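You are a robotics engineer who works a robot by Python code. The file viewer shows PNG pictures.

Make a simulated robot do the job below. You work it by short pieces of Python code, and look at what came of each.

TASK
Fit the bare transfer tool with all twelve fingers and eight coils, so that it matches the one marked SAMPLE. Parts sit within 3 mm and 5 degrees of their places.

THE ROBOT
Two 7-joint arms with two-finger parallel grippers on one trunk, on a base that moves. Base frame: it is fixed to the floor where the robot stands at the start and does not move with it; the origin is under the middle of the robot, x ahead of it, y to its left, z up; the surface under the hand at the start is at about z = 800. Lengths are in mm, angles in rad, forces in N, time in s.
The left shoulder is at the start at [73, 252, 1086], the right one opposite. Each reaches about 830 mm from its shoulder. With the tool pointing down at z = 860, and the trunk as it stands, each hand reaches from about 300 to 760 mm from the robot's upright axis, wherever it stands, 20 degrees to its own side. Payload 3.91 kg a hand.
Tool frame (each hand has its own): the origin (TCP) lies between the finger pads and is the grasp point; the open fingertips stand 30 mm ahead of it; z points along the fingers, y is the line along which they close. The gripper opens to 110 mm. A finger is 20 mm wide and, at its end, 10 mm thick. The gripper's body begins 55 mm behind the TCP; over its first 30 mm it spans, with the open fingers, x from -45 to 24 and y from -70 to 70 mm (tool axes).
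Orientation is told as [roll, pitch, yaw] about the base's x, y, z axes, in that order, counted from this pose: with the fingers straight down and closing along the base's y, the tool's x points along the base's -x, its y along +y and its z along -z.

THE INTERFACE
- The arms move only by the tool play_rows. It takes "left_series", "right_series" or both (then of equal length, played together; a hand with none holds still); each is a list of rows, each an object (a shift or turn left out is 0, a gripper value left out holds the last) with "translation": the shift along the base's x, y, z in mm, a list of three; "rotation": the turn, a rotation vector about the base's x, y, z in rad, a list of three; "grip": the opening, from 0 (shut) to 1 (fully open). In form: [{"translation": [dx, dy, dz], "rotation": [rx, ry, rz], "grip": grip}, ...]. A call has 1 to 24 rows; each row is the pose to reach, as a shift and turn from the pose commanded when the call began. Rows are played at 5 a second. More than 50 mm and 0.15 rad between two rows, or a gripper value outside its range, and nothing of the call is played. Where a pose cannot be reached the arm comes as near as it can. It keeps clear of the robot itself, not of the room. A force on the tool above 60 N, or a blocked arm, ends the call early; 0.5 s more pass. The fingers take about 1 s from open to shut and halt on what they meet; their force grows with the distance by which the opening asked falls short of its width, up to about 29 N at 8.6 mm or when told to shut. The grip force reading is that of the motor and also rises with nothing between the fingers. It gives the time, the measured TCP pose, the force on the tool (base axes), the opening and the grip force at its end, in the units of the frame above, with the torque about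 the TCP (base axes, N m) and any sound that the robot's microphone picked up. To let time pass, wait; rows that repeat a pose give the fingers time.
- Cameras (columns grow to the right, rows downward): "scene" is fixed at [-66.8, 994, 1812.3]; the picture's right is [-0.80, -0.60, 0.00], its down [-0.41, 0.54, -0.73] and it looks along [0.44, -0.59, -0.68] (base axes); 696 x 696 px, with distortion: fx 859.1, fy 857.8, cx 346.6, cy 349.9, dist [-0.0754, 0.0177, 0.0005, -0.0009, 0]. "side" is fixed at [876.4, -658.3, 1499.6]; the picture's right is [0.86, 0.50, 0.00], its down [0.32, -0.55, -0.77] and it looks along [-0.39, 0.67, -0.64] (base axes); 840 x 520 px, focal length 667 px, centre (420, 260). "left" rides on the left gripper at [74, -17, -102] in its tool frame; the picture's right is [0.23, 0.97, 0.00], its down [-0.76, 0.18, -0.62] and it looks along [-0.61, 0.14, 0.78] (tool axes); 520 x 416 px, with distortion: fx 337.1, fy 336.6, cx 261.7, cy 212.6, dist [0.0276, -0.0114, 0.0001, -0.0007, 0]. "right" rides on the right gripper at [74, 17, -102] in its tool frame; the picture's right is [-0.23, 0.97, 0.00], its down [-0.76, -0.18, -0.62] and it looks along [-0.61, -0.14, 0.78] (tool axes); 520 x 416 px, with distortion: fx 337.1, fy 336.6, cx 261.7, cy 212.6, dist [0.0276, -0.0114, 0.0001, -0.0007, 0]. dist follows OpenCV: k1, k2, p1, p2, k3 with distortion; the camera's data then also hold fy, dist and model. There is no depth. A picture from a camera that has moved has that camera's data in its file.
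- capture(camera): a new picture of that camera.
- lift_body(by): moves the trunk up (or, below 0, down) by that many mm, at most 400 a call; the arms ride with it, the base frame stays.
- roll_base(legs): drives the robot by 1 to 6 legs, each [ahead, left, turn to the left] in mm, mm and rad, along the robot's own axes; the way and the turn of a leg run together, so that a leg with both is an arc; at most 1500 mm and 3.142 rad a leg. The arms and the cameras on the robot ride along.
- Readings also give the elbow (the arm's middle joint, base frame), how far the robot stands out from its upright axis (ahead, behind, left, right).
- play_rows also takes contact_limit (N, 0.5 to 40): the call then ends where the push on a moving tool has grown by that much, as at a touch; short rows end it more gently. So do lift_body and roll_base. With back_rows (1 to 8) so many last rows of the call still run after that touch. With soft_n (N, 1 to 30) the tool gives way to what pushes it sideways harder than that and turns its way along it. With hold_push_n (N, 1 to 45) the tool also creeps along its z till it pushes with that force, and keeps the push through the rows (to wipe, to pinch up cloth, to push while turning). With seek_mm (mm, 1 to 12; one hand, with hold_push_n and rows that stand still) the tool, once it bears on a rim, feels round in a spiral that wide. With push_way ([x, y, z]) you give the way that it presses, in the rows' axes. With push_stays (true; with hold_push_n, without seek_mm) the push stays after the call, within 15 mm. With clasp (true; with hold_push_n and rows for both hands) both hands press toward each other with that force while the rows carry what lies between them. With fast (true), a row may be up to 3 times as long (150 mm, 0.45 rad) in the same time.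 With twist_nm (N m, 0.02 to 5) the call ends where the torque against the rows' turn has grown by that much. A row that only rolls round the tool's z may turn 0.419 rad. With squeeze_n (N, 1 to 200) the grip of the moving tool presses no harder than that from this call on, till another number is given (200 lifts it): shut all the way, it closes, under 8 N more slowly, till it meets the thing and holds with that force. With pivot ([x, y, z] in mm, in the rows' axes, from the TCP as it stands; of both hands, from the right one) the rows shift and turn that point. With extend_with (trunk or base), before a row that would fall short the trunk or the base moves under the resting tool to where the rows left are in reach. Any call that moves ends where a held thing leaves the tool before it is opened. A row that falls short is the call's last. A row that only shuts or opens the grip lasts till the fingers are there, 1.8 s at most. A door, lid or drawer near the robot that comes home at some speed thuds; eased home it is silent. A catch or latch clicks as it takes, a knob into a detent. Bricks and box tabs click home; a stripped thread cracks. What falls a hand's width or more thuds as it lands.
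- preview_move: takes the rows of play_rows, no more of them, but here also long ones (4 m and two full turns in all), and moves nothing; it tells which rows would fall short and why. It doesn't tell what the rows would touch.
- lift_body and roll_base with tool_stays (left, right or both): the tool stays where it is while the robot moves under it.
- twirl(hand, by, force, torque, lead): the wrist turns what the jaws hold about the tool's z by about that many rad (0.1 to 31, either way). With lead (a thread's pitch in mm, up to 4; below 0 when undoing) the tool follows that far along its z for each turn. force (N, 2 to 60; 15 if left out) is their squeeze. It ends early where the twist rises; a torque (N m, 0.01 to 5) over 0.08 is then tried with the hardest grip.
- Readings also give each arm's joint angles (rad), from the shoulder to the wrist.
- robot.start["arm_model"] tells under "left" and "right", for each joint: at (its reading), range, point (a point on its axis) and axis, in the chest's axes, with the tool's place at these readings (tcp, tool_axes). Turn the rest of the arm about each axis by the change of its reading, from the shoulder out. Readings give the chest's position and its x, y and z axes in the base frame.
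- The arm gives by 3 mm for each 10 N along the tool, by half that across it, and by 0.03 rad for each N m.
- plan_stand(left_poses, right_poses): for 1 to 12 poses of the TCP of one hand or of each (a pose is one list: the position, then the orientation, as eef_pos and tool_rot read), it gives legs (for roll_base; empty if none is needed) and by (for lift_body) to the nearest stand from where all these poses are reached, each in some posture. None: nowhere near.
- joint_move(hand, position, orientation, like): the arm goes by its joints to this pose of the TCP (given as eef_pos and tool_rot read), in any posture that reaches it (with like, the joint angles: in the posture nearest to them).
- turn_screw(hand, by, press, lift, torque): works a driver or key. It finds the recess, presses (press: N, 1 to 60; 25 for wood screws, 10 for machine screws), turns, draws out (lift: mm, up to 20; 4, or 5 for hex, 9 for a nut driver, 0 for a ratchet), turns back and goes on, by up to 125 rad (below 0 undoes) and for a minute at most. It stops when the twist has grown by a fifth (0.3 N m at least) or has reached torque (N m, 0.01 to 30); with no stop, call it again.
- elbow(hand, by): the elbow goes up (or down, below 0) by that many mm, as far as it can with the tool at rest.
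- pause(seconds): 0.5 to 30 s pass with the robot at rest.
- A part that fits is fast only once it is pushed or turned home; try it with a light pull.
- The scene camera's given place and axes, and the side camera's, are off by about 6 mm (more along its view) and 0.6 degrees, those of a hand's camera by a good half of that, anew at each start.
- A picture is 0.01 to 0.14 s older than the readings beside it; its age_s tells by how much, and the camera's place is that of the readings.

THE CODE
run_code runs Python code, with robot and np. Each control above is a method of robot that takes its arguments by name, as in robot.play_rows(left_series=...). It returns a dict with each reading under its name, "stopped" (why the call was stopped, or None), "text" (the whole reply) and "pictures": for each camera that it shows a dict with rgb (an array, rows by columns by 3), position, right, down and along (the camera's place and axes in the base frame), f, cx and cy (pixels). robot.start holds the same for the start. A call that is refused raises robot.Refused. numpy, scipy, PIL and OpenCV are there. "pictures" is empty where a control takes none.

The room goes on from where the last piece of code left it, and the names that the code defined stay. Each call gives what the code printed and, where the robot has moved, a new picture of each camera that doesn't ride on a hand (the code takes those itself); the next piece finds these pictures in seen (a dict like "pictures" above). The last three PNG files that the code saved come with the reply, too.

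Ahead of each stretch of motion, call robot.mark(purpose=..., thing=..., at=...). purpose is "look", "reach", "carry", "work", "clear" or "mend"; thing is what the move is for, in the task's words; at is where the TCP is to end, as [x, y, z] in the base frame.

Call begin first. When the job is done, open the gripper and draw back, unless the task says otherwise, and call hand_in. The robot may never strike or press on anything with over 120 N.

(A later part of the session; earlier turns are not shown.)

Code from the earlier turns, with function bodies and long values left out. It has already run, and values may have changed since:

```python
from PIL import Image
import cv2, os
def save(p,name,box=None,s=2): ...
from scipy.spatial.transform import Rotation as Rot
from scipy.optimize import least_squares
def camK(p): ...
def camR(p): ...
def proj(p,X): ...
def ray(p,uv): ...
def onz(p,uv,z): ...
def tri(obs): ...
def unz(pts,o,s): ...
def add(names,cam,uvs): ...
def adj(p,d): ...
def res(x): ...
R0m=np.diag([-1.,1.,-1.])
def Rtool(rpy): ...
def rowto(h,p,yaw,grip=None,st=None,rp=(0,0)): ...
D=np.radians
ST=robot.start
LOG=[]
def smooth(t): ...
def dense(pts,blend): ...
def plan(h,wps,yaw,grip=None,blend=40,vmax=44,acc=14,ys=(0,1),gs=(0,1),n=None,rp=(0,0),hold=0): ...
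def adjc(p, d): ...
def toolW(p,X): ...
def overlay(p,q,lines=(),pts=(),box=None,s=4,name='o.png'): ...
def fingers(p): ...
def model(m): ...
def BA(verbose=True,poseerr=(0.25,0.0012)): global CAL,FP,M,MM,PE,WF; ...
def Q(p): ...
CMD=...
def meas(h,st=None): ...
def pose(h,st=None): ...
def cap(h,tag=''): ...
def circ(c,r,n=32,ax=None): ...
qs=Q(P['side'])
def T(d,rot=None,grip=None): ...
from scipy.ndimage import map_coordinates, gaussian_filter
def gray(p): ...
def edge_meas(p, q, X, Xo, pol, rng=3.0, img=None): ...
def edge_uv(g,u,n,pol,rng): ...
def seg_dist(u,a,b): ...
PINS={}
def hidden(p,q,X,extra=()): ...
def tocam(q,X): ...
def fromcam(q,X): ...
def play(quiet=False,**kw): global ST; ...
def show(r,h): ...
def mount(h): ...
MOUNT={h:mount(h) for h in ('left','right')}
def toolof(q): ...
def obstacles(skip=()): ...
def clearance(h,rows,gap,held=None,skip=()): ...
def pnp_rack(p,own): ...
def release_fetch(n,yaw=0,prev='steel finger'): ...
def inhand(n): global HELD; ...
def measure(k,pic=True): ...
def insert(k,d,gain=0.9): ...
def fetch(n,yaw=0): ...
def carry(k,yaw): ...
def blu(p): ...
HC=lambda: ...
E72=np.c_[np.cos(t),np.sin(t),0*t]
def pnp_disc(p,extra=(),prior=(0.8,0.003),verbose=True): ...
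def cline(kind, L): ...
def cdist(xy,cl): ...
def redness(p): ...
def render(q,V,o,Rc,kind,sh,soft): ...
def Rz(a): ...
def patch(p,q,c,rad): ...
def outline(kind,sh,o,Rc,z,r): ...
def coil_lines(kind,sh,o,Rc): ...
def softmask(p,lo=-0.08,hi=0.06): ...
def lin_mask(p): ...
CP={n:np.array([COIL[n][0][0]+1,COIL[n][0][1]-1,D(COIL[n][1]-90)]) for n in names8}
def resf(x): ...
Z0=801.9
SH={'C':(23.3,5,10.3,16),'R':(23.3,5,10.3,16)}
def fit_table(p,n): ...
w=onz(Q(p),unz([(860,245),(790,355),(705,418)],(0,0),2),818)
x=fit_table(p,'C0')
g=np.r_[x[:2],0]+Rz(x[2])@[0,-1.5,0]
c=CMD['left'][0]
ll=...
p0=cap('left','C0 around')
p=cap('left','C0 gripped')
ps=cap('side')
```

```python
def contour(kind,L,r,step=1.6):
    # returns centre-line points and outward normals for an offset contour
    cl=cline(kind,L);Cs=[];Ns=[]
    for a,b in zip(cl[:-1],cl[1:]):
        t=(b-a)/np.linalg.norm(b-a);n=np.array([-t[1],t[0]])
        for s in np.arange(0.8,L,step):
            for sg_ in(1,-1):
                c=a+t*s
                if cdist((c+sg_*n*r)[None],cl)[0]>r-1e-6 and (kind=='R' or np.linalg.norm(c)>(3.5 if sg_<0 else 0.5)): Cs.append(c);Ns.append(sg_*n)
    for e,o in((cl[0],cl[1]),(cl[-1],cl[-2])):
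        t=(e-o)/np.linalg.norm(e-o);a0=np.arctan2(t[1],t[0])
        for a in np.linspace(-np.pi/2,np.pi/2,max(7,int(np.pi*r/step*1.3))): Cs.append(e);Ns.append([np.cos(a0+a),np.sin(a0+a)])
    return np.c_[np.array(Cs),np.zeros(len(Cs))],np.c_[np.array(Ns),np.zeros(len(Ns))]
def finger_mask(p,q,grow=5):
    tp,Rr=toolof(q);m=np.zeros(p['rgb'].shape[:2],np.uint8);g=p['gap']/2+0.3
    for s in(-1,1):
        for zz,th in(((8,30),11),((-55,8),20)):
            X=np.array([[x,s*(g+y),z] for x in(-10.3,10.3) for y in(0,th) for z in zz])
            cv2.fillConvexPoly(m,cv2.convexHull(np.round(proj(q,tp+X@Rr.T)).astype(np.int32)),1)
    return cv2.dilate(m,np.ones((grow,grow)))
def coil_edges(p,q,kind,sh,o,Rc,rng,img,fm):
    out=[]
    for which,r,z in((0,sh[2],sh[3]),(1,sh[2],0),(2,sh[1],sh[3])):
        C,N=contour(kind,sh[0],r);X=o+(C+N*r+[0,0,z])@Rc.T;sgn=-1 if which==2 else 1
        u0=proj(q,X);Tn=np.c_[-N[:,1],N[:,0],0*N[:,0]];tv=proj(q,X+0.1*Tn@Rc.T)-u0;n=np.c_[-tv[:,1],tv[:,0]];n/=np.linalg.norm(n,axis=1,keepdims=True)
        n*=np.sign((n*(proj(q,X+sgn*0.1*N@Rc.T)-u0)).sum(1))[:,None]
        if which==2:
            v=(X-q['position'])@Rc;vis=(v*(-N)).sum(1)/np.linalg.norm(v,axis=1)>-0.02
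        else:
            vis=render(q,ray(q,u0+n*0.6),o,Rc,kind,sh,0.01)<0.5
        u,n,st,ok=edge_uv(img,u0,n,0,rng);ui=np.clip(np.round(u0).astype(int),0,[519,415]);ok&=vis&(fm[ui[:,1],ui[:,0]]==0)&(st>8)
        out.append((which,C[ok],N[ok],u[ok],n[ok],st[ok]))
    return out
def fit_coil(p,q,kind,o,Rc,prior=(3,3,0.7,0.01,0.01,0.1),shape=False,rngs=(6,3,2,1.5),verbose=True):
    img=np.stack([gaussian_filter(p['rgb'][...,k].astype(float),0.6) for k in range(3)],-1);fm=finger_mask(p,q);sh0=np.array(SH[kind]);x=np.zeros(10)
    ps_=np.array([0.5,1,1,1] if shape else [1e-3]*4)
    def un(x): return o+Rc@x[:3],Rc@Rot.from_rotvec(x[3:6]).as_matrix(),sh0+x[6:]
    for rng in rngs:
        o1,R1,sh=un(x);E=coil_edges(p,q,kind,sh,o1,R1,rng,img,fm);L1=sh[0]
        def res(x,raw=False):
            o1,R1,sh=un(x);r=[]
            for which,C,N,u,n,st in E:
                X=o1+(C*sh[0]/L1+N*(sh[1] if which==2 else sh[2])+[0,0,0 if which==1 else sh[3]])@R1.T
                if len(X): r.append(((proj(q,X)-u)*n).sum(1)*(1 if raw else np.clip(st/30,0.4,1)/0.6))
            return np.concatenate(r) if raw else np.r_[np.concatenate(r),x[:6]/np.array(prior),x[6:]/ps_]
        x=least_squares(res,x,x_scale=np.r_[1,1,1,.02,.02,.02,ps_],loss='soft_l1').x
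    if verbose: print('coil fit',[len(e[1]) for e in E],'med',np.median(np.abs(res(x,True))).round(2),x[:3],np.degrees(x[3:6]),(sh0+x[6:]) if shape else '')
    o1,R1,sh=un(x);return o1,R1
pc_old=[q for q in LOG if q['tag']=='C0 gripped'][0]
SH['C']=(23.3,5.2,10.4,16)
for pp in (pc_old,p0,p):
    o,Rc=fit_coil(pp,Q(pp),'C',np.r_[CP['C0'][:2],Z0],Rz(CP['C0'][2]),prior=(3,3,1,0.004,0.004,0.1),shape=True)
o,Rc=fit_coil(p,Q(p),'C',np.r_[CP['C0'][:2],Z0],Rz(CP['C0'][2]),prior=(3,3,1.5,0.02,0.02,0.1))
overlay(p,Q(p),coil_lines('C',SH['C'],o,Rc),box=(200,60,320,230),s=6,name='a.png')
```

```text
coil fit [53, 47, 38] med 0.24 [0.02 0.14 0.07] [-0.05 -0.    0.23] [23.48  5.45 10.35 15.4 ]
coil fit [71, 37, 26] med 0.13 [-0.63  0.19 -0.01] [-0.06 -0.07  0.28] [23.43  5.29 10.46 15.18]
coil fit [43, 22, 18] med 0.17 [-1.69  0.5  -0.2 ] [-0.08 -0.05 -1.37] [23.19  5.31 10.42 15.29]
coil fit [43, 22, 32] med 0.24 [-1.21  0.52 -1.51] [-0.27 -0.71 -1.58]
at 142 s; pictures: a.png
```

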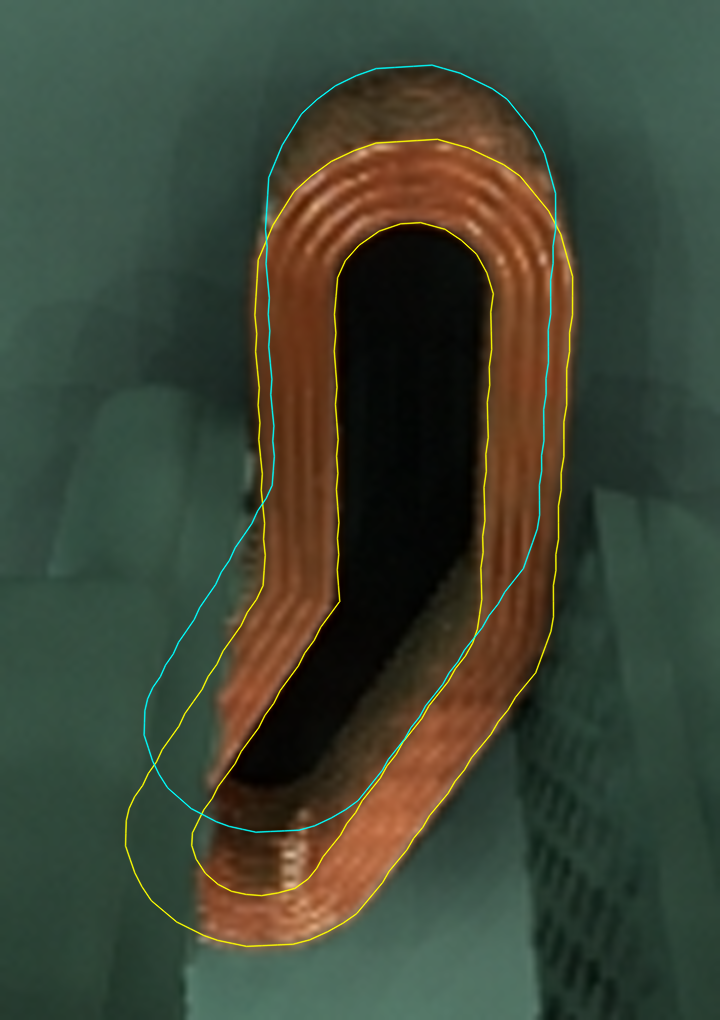

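```python
SH={'C':(23.3,5.35,10.4,15.3),'R':(23.3,5.35,10.4,15.3)}
MOUNT['left']=mount('left');print(MOUNT['left'][0])
def grasp_fit(n,p):
    global HC_
    q=Q(p);o,Rc=fit_coil(p,q,n[0],np.r_[CP[n][:2],Z0],Rz(CP[n][2]),prior=(3,3,1.0,0.01,0.01,0.1));tp,Rr=toolof(q)
    HC_=dict(n=n,o=(o-tp)@Rr,R=Rr.T@Rc);print('in hand',HC_['o'],np.degrees(Rot.from_matrix(HC_['R']@R0m if HC_['R'][0,0]<0 else HC_['R']@R0m@Rz(np.pi)).as_rotvec()))
    return o,Rc
def seat(kind,k):
    # pose of the coil's frame on the tool (bottom face), k = middle hole (copper) or first hole of the pair (red)
    if kind=='C': a=MM[9]+k*np.pi/6;return M[f'H{k}'].copy(),a-np.pi/2
    a=MM[9]+(k+.5)*np.pi/6;return (M[f'H{k}']+M[f'H{(k+1)%12}'])/2+[0,0,15.3],a-np.pi/2
ZTOP=MM[8]+100
LB=np.zeros(3)
def wrap(a): return (a+np.pi)%(2*np.pi)-np.pi
def carry_coil(k,near,gap=6,via=None):
    n=HC_['n'];o,phi=seat(n[0],k);R1=Rtool([0,0,0])@HC_['R'];yaw=phi-np.arctan2(R1[1,0],R1[0,0])
    per=2*np.pi if n[0]=='C' else np.pi;yaw=near+((yaw-near+per/2)%per-per/2)
    e=np.r_[o[:2],ZTOP+gap]-Rtool([0,0,yaw])@HC_['o']+LB;c=CMD['left'][0];zc=e[2]+26
    dist=np.linalg.norm(e[:2]-c[:2])
    wps=[(c[0],c[1],zc)]+([(via[0],via[1],zc)] if via is not None else [])+[(e[0],e[1],zc),e]
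    rows=plan('left',wps,yaw,blend=[(zc-c[2]-15,min(170,dist*.5))]+([80] if via is not None else [])+[(40,14)],acc=12,ys=(0.08,0.85))
    cl=coil_clear(rows);print('yaw',np.degrees(yaw).round(1),'rows',len(rows),cl)
    pv=robot.preview_move(left_series=rows[:24])['text'];assert pv.startswith('every row') and cl[0]>4 and len(rows)<=24,pv
    robot.mark(purpose='carry',thing=('copper' if n[0]=='C' else 'red')+' coil',at=[float(e[0]),float(e[1]),905.])
    play(left_series=rows);HC_['k']=k
def coil_clear(rows):
    p0,R0=CMD['left'];O=obstacles();tops=np.array([b+[0,0,ht] for n,b,ht in O]+[[x,y,880] for x in(590,610,630) for y in(130,160,190,220,250)]);best=(99,)
    for i,r in enumerate(rows):
        p=p0+r['translation'];near=np.linalg.norm(tops[:,:2]-p[:2],axis=1)<62
        if near.any():
            d=p[2]-HC_['o'][2]-tops[near,2].max()
            if d<best[0]: best=(round(float(d),1),i)
    return best
o,Rc=grasp_fit('C0',p)
carry_coil(3,0,gap=8)
p=cap('left','C0 hover');save(p,'a.png',(110,0,410,260),4)
ps=cap('side');save(ps,'b.png',(370,150,470,260),9)
```

```text
[  71.53  -18.35 -103.51]
coil fit [44, 23, 17] med 0.18 [-1.57  0.47 -0.35] [-0.35  0.08 -1.39] 
in hand [ 0.24  0.71 39.15] [0.14 0.25 1.35]
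yaw 3.9 rows 17 (8.0, 16)
t 145.4 left [ 465.1   46.2 1002.2] cmd [ 464.42   45.73 1002.59] [0.002, -0.003, 0.067] F [0.0, 0.0, 0.0] gap 22.8 gf 29.4
at 145 s; pictures: scene, side, a.png, b.png
```

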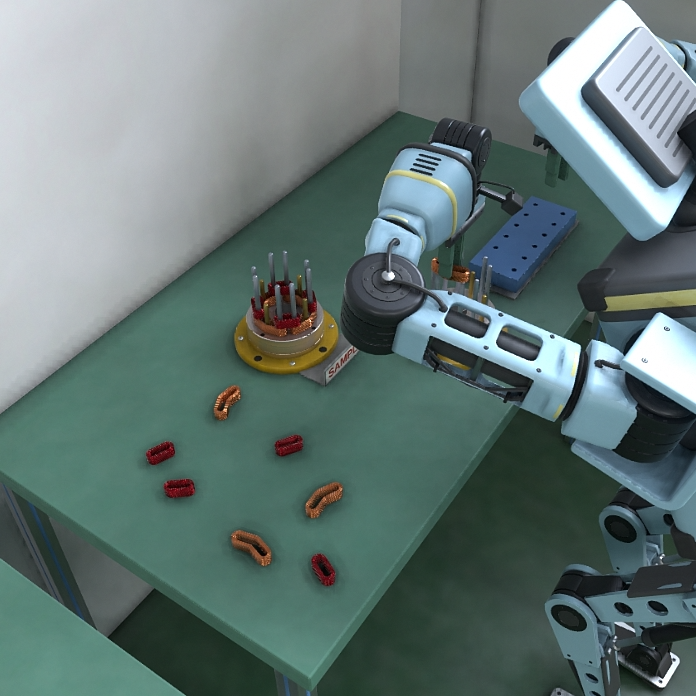

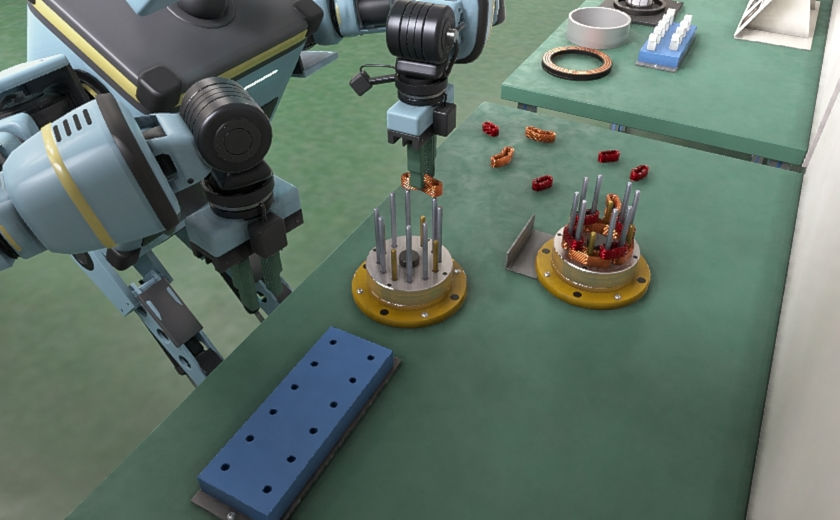

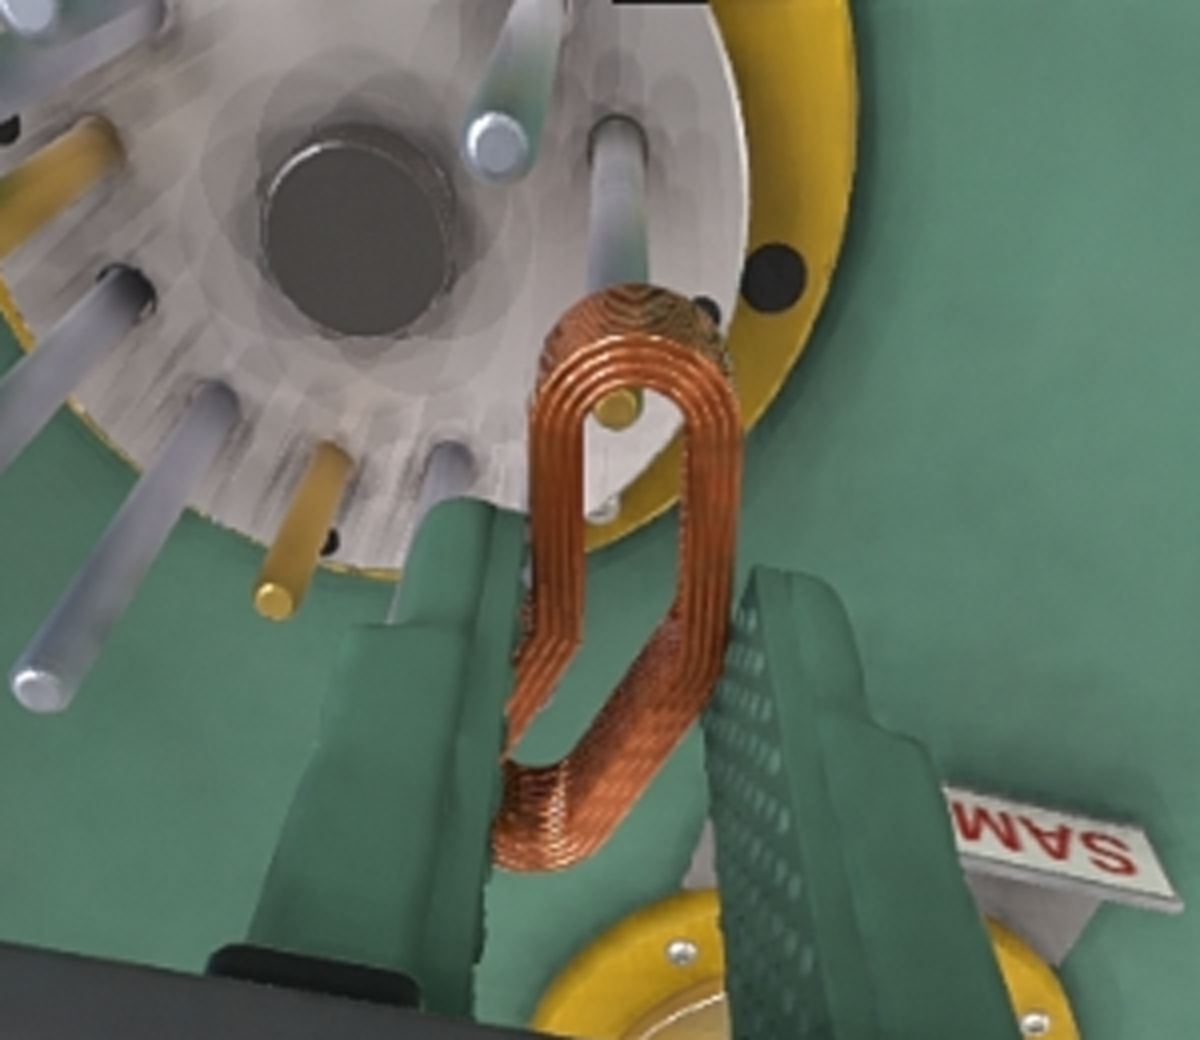

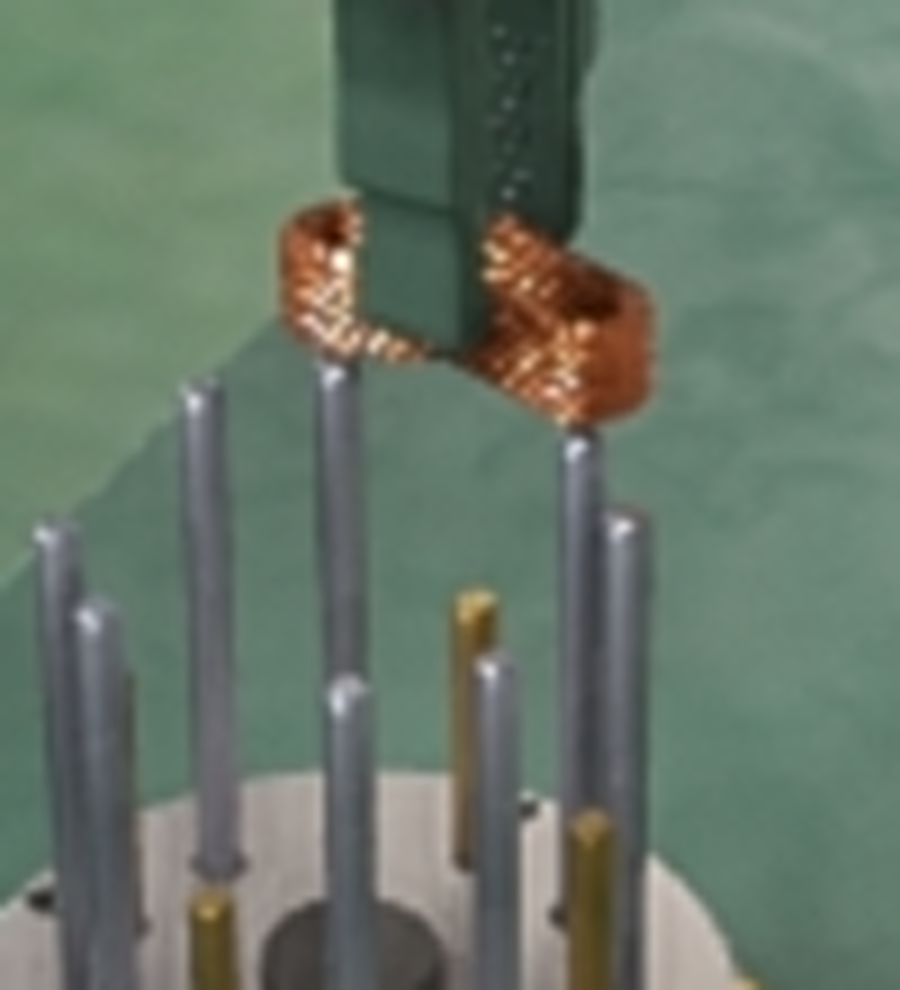

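```python
PLACED=[]  # (kind,o,R) of coils on the tool
def occl(p,q,X,own,coils,fm):
    u=proj(q,X);ui=np.clip(np.round(u).astype(int),0,[519,415]);h=fm[ui[:,1],ui[:,0]]>0
    h|=u[:,1]>(218+(u[:,0])*0.168-6 if p['hand']=='left' else 326-u[:,0]*0.15-6)
    dX=np.linalg.norm(X-q['position'],axis=1)
    for k,ht in PINS.items():
        a,b=proj(q,[M[f'H{k}'],M[f'H{k}']+[0,0,ht]]);d=np.linalg.norm(M[f'H{k}']+[0,0,ht]-q['position'])
        h|=(seg_dist(u,a,b)<4.2*q['f']/d+1.5)&(own!=k)&(dX>d-3)
    for kind,o,Rc in coils:
        sh=SH[kind];h|=(render(q,ray(q,u),o,Rc,kind,(sh[0],sh[1]-1.5,sh[2]+1.5,sh[3]),0.01)>0.5)&(X[:,2]<o[2]+sh[3])
    return h
def pnp_tool(p,coils,prior=(2,0.004),rngs=(7,4,2,1.5),q0=None):
    q0=q0 or Q(p);img=np.stack([gaussian_filter(p['rgb'][...,k].astype(float),0.6) for k in range(3)],-1);fm=finger_mask(p,q0,7)
    t=np.linspace(0,2*np.pi,24,endpoint=False);E=np.c_[np.cos(t),np.sin(t),0*t];C=[];Dn=[];cl=[];own=[]
    for k,ht in PINS.items():
        c=M[f'H{k}']+[0,0,ht-1];v=c-q0['position'];v[2]=0;v/=np.linalg.norm(v)
        for e in E:
            if e@v>-0.15: C.append(c);Dn.append(e);cl.append(0);own.append(k)
    for k in (0,3,6,9): C+=[M[f'D{k}']]*24;Dn+=list(E);cl+=[1]*24;own+=[-1]*24
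    C+=[HC()]*72;Dn+=list(E72);cl+=[2]*72;own+=[-1]*72
    C,Dn,cl,own=map(np.array,(C,Dn,cl,own));r0=np.array([4.0,3.5,65.9]);x=np.r_[np.zeros(6),r0]
    for it,rng in enumerate(rngs):
        q=adjc(q0,x[:6]);X=C+Dn*x[6:][cl][:,None];u0=proj(q,X);tv=proj(q,X+0.1*np.c_[-Dn[:,1],Dn[:,0],0*Dn[:,0]])-u0;n=np.c_[-tv[:,1],tv[:,0]]
        u,n,st,ok=edge_uv(img,u0,n,0,rng);ok&=~occl(p,q,X,own,coils,fm)&(st>7)
        w=np.array([1/0.6,1/0.4,1/0.6])[cl]*np.clip(st/25,0.3,1)
        def res(x):
            e=((proj(adjc(q0,x[:6]),C[ok]+Dn[ok]*x[6:][cl[ok]][:,None])-u[ok])*n[ok]).sum(1)
            return np.r_[e*w[ok]*0.6,x[:3]/prior[0],x[3:6]/prior[1],(x[6:]-r0)/[0.15,0.1,0.15]]
        x=least_squares(res,x,x_scale=[1,1,1,.003,.003,.003,1,1,1],loss='soft_l1').x
    e=res(x)[:ok.sum()]/w[ok]/0.6
    print('pnp',np.bincount(cl[ok],minlength=3),sorted(set(own[ok].tolist())),'med',np.median(np.abs(e)).round(2),'d',x[:3],np.degrees(x[3:6]),x[6:])
    return adjc(q0,x[:6])
def measure_coil(p=None,refit=True):
    p=p or cap('left','coil hover');kind=HC_['n'][0];q0=Q(p);tp,Rr=toolof(q0);o=tp+Rr@HC_['o'];Rc=Rr@HC_['R']
    if refit:
        o,Rc=fit_coil(p,q0,kind,o,Rc,prior=(0.7,0.7,0.4,0.01,0.01,0.02),rngs=(3,2,1.5));oh=(o-tp)@Rr;Rh=Rr.T@Rc
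    else: oh,Rh=HC_['o'],HC_['R']
    q=pnp_tool(p,PLACED+[(kind,o,Rc)]);tp,Rr=toolof(q);o=tp+Rr@oh;Rc=Rr@Rh
    so,phi=seat(kind,HC_['k']);per=2*np.pi if kind=='C' else np.pi;da=(np.arctan2(Rc[1,0],Rc[0,0])-phi+per/2)%per-per/2
    d=o-np.r_[so[:2],ZTOP];print('coil-tops',d,'turn',np.degrees(da).round(2),'tilt',np.degrees(Rc[:2,2]),'tcp-cmd',tp-CMD['left'][0])
    tops=[(circ(M[f'H{k}']+[0,0,ht-1],4),(255,0,0)) for k,ht in PINS.items()]
    a=overlay(p,q,coil_lines(kind,SH[kind],o,Rc)+tops+[(circ(HC(),65.9,72),(255,0,0))],box=(130,0,390,240),s=3.5,name=None)
    ps=cap('side');v=proj(qs,np.r_[so[:2],ZTOP])[0].astype(int)
    b=overlay(ps,qs,coil_lines(kind,SH[kind],o,Rc)+tops,box=(v[0]-30,v[1]-35,v[0]+30,v[1]+35),s=12,name=None)
    H=min(a.shape[0],b.shape[0]);Image.fromarray(np.hstack([a[:H],b[:H]])).save('m.png')
    return d,da,tp
d,da,tp=measure_coil(p)
```

```text
coil fit [44, 24, 16] med 0.36 [ 0.16  0.08 -0.18] [ 0.63 -0.42 -0.16] 
pnp [84 18 19] [-1, 0, 3, 5, 7, 8, 9, 10, 11] med 0.4 d [-0.06  0.28  0.66] [ 0.06  0.01 -0.08] [ 3.46  3.55 65.78]
coil-tops [0.81 1.66 6.99] turn -0.18 tilt [-0.3  -0.69] tcp-cmd [ 0.55  1.44 -0.83]
at 145 s; pictures: m.png
```

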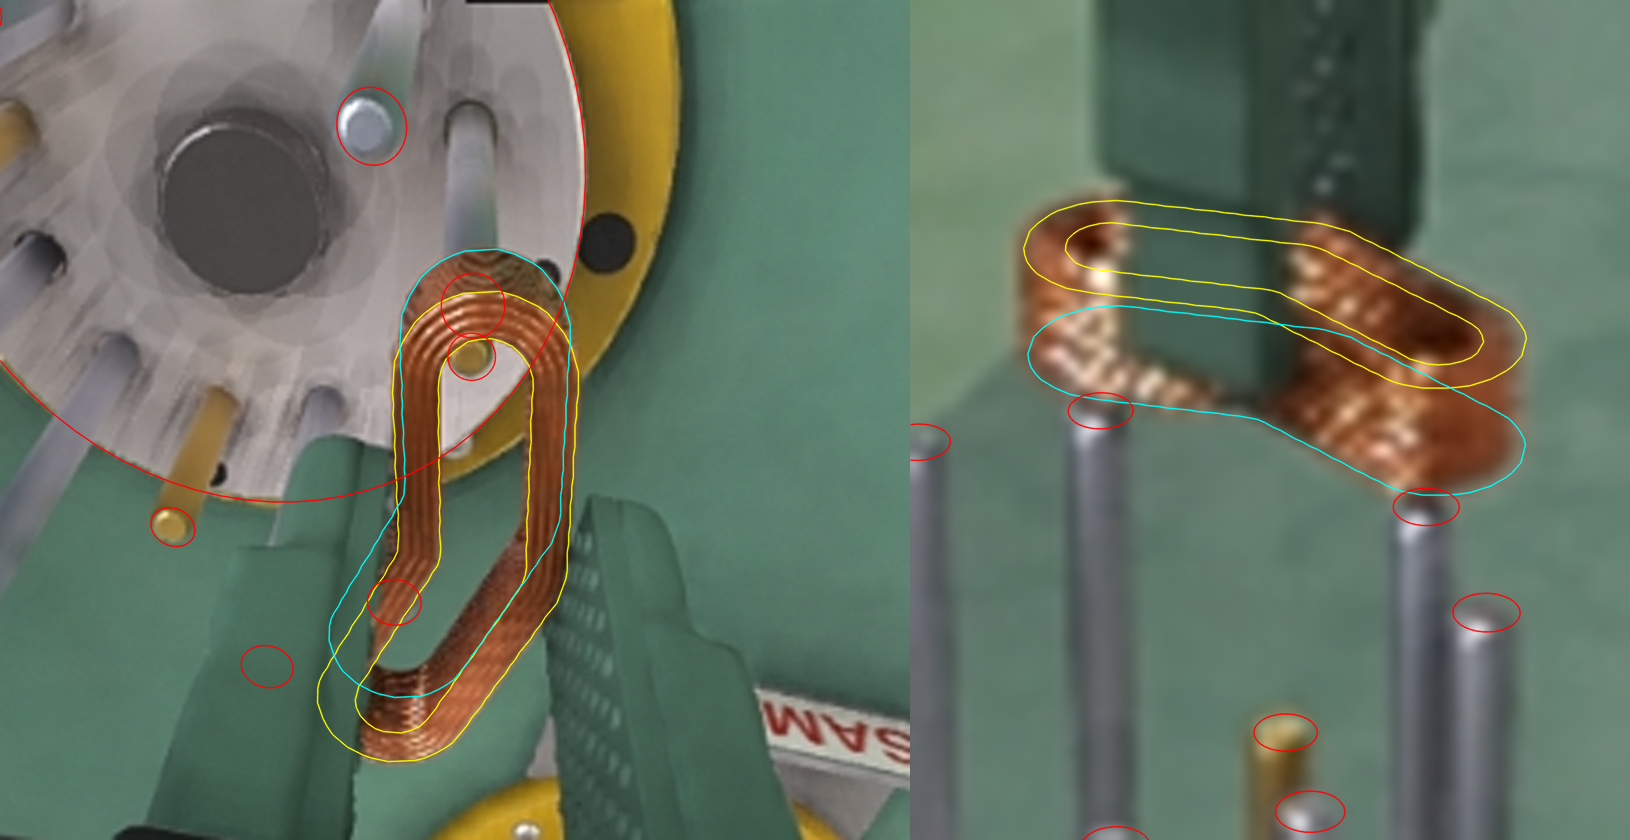

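```python
def thread(d,da,tp,zend,gain=0.9,limit=5):
    kind=HC_['n'][0];c=CMD['left'][0];cx,cy=-gain*d[0],-gain*d[1];h=d[2];tot=tp[2]-zend
    rot=(0,0,-da if abs(da)>D(0.5) else 0)
    zs=[max(h-4,.5),max(h-1.5,1),h+1.5,h+5]+list(np.linspace(h+5,tot-4,int(np.ceil((tot-h-9)/10))+1)[1:])+[tot-1.5,tot]
    robot.mark(purpose='carry',thing=('copper' if kind=='C' else 'red')+' coil',at=[float(c[0]+cx),float(c[1]+cy),float(c[2]-tot)])
    return play(left_series=[T((cx,cy,-z),rot) for z in zs],contact_limit=limit)
r=thread(d,da,tp,902.5)
p=cap('left','C0 down');save(p,'a.png')
ps=cap('side');save(ps,'b.png',(360,160,470,300),7)
```

```text
t 150.2 left [462.9  44.5 903.2] cmd [463.69  44.23 903.33] [0.002, -0.003, 0.067] F [0.2, 0.6, -1.5] gap 22.8 gf 28.9
at 150 s; pictures: scene, side, a.png, b.png
```

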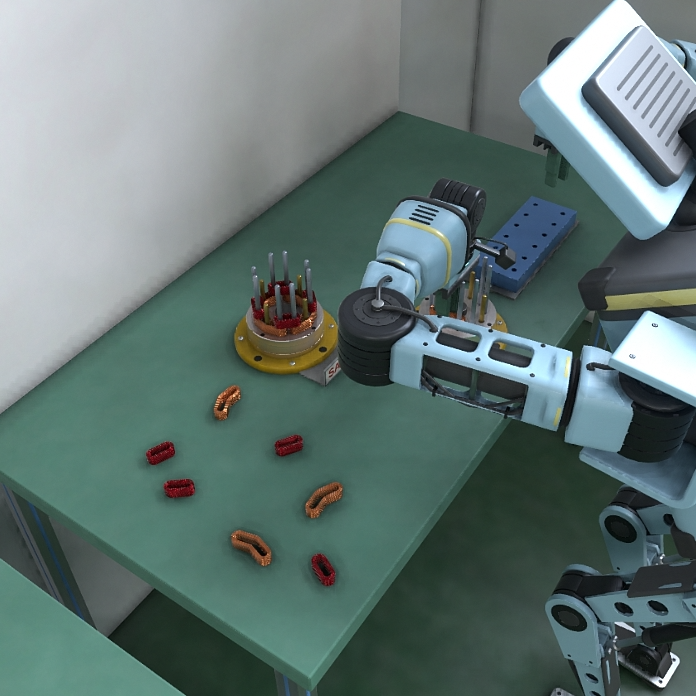

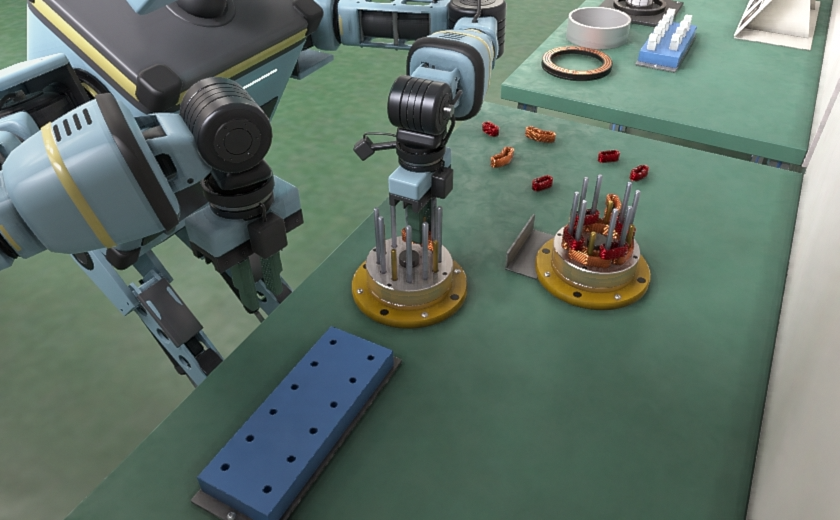

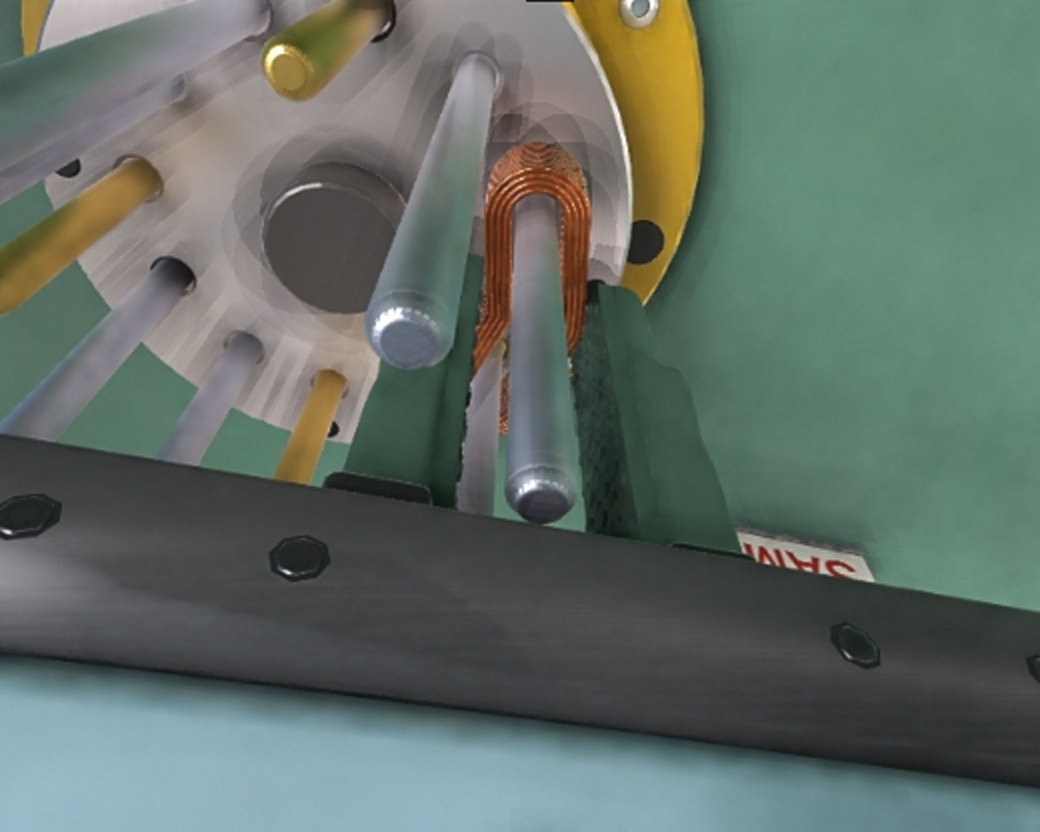

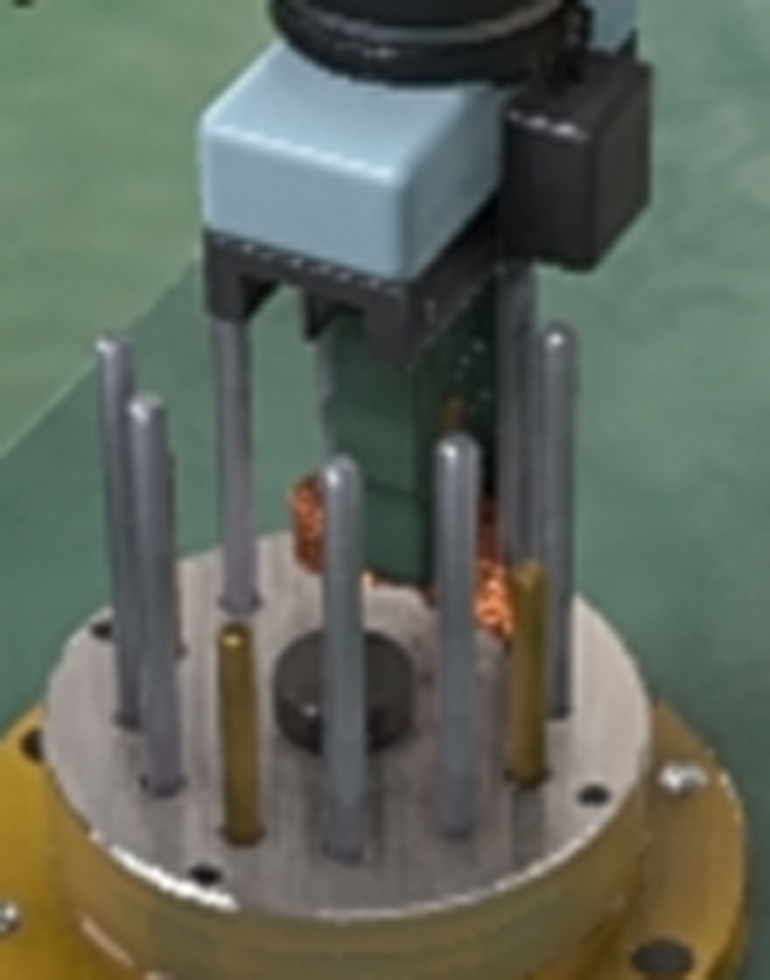

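```python
LOPEN=0.37
def check_seated(tag=''):
    kind=HC_['n'][0];so,phi=seat(kind,HC_['k']);p=cap('left','released');ps=cap('side');L=coil_lines(kind,SH[kind],so,Rz(phi))
    a=overlay(p,Q(p),L,box=(190,40,350,250),s=4,name=None);v=proj(qs,so)[0].astype(int)
    b=overlay(ps,qs,L,box=(v[0]-35,v[1]-45,v[0]+35,v[1]+25),s=12,name=None)
    H=min(a.shape[0],b.shape[0]);Image.fromarray(np.hstack([a[:H],b[:H]])).save('s.png')
def release_coil():
    kind=HC_['n'][0];c=CMD['left'][0]
    robot.mark(purpose='clear',thing=('copper' if kind=='C' else 'red')+' coil',at=[float(v) for v in c])
    play(left_series=[T((0,0,0),grip=LOPEN)]);so,phi=seat(kind,HC_['k']);PLACED.append((kind,so,Rz(phi)));check_seated()
def gpose(n,near):
    x=CP[n];g=np.r_[x[:2],0]+Rz(x[2])@[0,-1.5 if n[0]=='C' else 0,0];g[2]=840 if n[0]=='C' else 837
    return g,near+((x[2]-near+np.pi/2)%np.pi-np.pi/2)
def goto_coil(n,near,via=None,**kw):
    g,yaw=gpose(n,near);c=CMD['left'][0];zc=1012;e=g+[0,0,45];dist=np.linalg.norm(e[:2]-c[:2])
    wps=[(c[0],c[1],zc)]+([(via[0],via[1],zc)] if via is not None else [])+[(e[0],e[1],zc),e]
    rows=plan('left',wps,yaw,blend=[(22,50)]+([80] if via is not None else [])+[(min(200,dist*.5),zc-e[2]-8)],acc=13,ys=(0.2,0.97))
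    cl=clearance('left',rows,41);print('yaw',np.degrees(yaw).round(1),len(rows),cl)
    pv=robot.preview_move(left_series=rows[:24])['text'];assert (kw or pv.startswith('every row')) and cl[0]>4 and len(rows)<=24,pv
    robot.mark(purpose='reach',thing=('copper' if n[0]=='C' else 'red')+' coil',at=[float(v) for v in g])
    play(left_series=rows,**kw);return look_coil(n)
def look_coil(n,name='h.png'):
    p=cap('left',n+' above');q=Q(p);x=fit_table(p,n)
    o,Rc=fit_coil(p,q,n[0],np.r_[x[:2],Z0],Rz(x[2]),prior=(3,3,0.7,0.003,0.003,0.1),rngs=(3,2,1.5))
    x=np.r_[o[:2],x[2]+wrap(np.arctan2(Rc[1,0],Rc[0,0])-x[2])];sft=np.r_[x[:2]-CP[n][:2],np.degrees(x[2]-CP[n][2])];print(n,x[:2],np.degrees(x[2]).round(1),'shift',sft);CP[n]=x
    overlay(p,q,coil_lines(n[0],SH[n[0]],o,Rc),box=(150,20,380,250),s=3.5,name=name);return sft
release_coil()
```

```text
t 151.1 left [463.   44.5 903.2] cmd [463.69  44.23 903.33] [0.002, -0.003, 0.067] F [-0.4, -0.6, -0.1] gap 40.7 gf 0.1
at 151 s; pictures: scene, side, s.png
```

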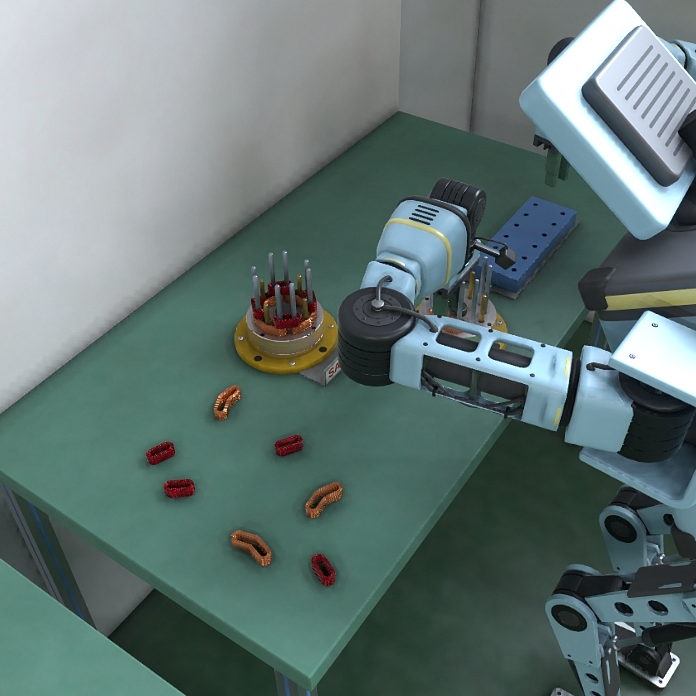

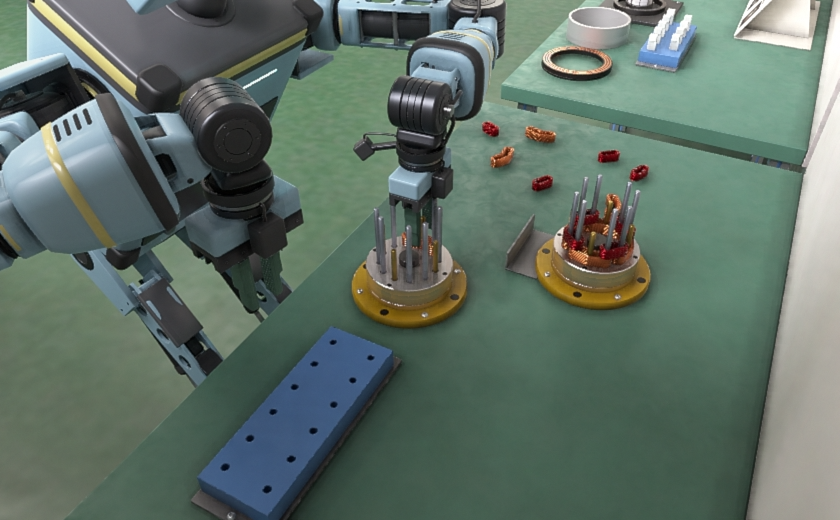

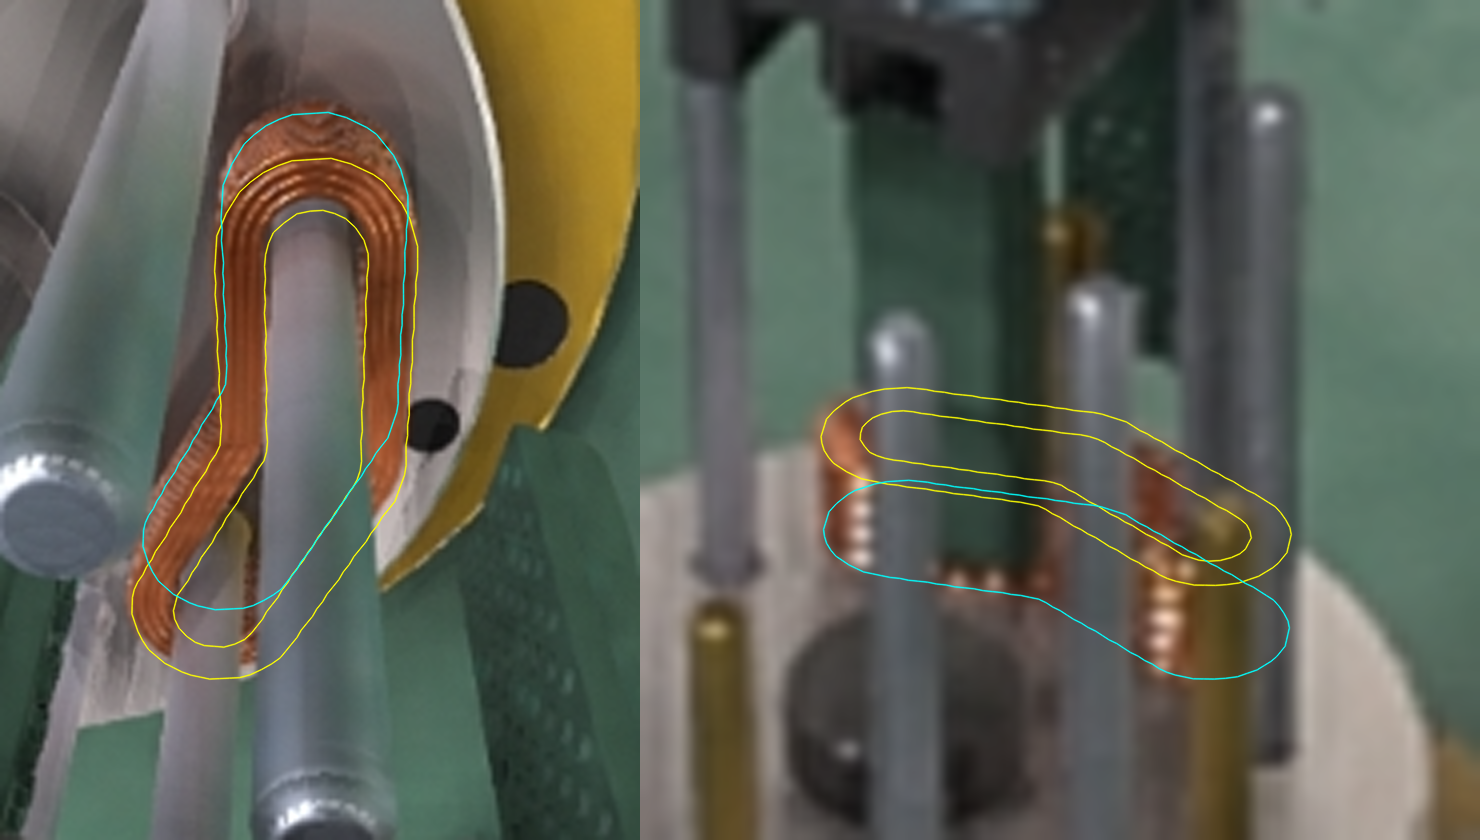

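```python
sft=goto_coil('C1',D(81))
```

```text
yaw 81.2 20 (2.7, 4, 'row', 0, 'box', 4)
Traceback (most recent call last):
  File "code47", line 2, in <module>
    sft=goto_coil('C1',D(81))
  File "code46", line 20, in goto_coil
    pv=robot.preview_move(left_series=rows[:24])['text'];assert (kw or pv.startswith('every row')) and cl[0]>4 and len(rows)<=24,pv
                                                                ^^^^^^^^^^^^^^^^^^^^^^^^^^^^^^^^^^^^^^^^^^^^^^^^^^^^^^^^^^^^^^^^
AssertionError: every row is in reach
at 151 s; pictures: scene, side
```

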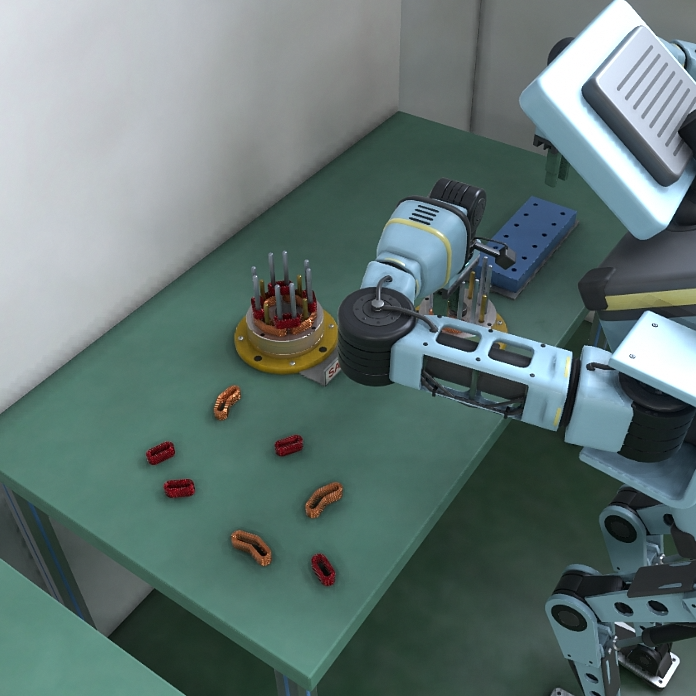

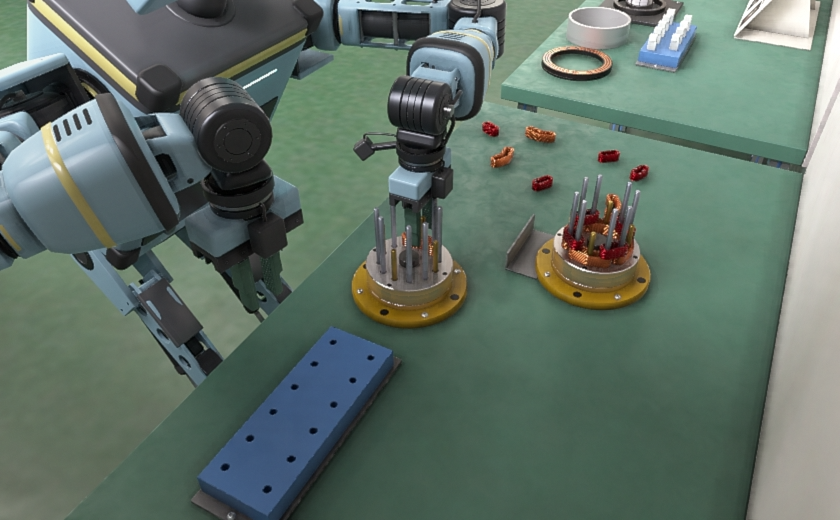

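```python
_cl=clearance
def clearance(h,rows,gap,held=None,skip=()):
    if h=='left':
        sv=CMD[h];t0=np.array(rows[0]['translation']);CMD[h]=(sv[0]+t0,sv[1])
        try: return _cl(h,[dict(r,translation=np.array(r['translation'])-t0) for r in rows[1:]],gap,held,skip)
        finally: CMD[h]=sv
    return _cl(h,rows,gap,held,skip)
sft=goto_coil('C1',D(81))
```

```text
yaw 81.2 20 (13.0, 4, 'row', 0, 'box', 4)
t 155.5 left [430.5 423.  886.8] cmd [431.11 421.3  885.  ] [0.001, -0.001, 1.415] F [0.7, -0.7, 0.2] gap 40.7 gf 0.1 
coil fit [73, 46, 38] med 0.14 [ 1.08 -0.31  0.85] [-1.85  0.29  0.52] 
C1 [434.12 420.42] -98.3 shift [ 1.53 -0.66  0.46]
at 155 s; pictures: scene, side, h.png
```

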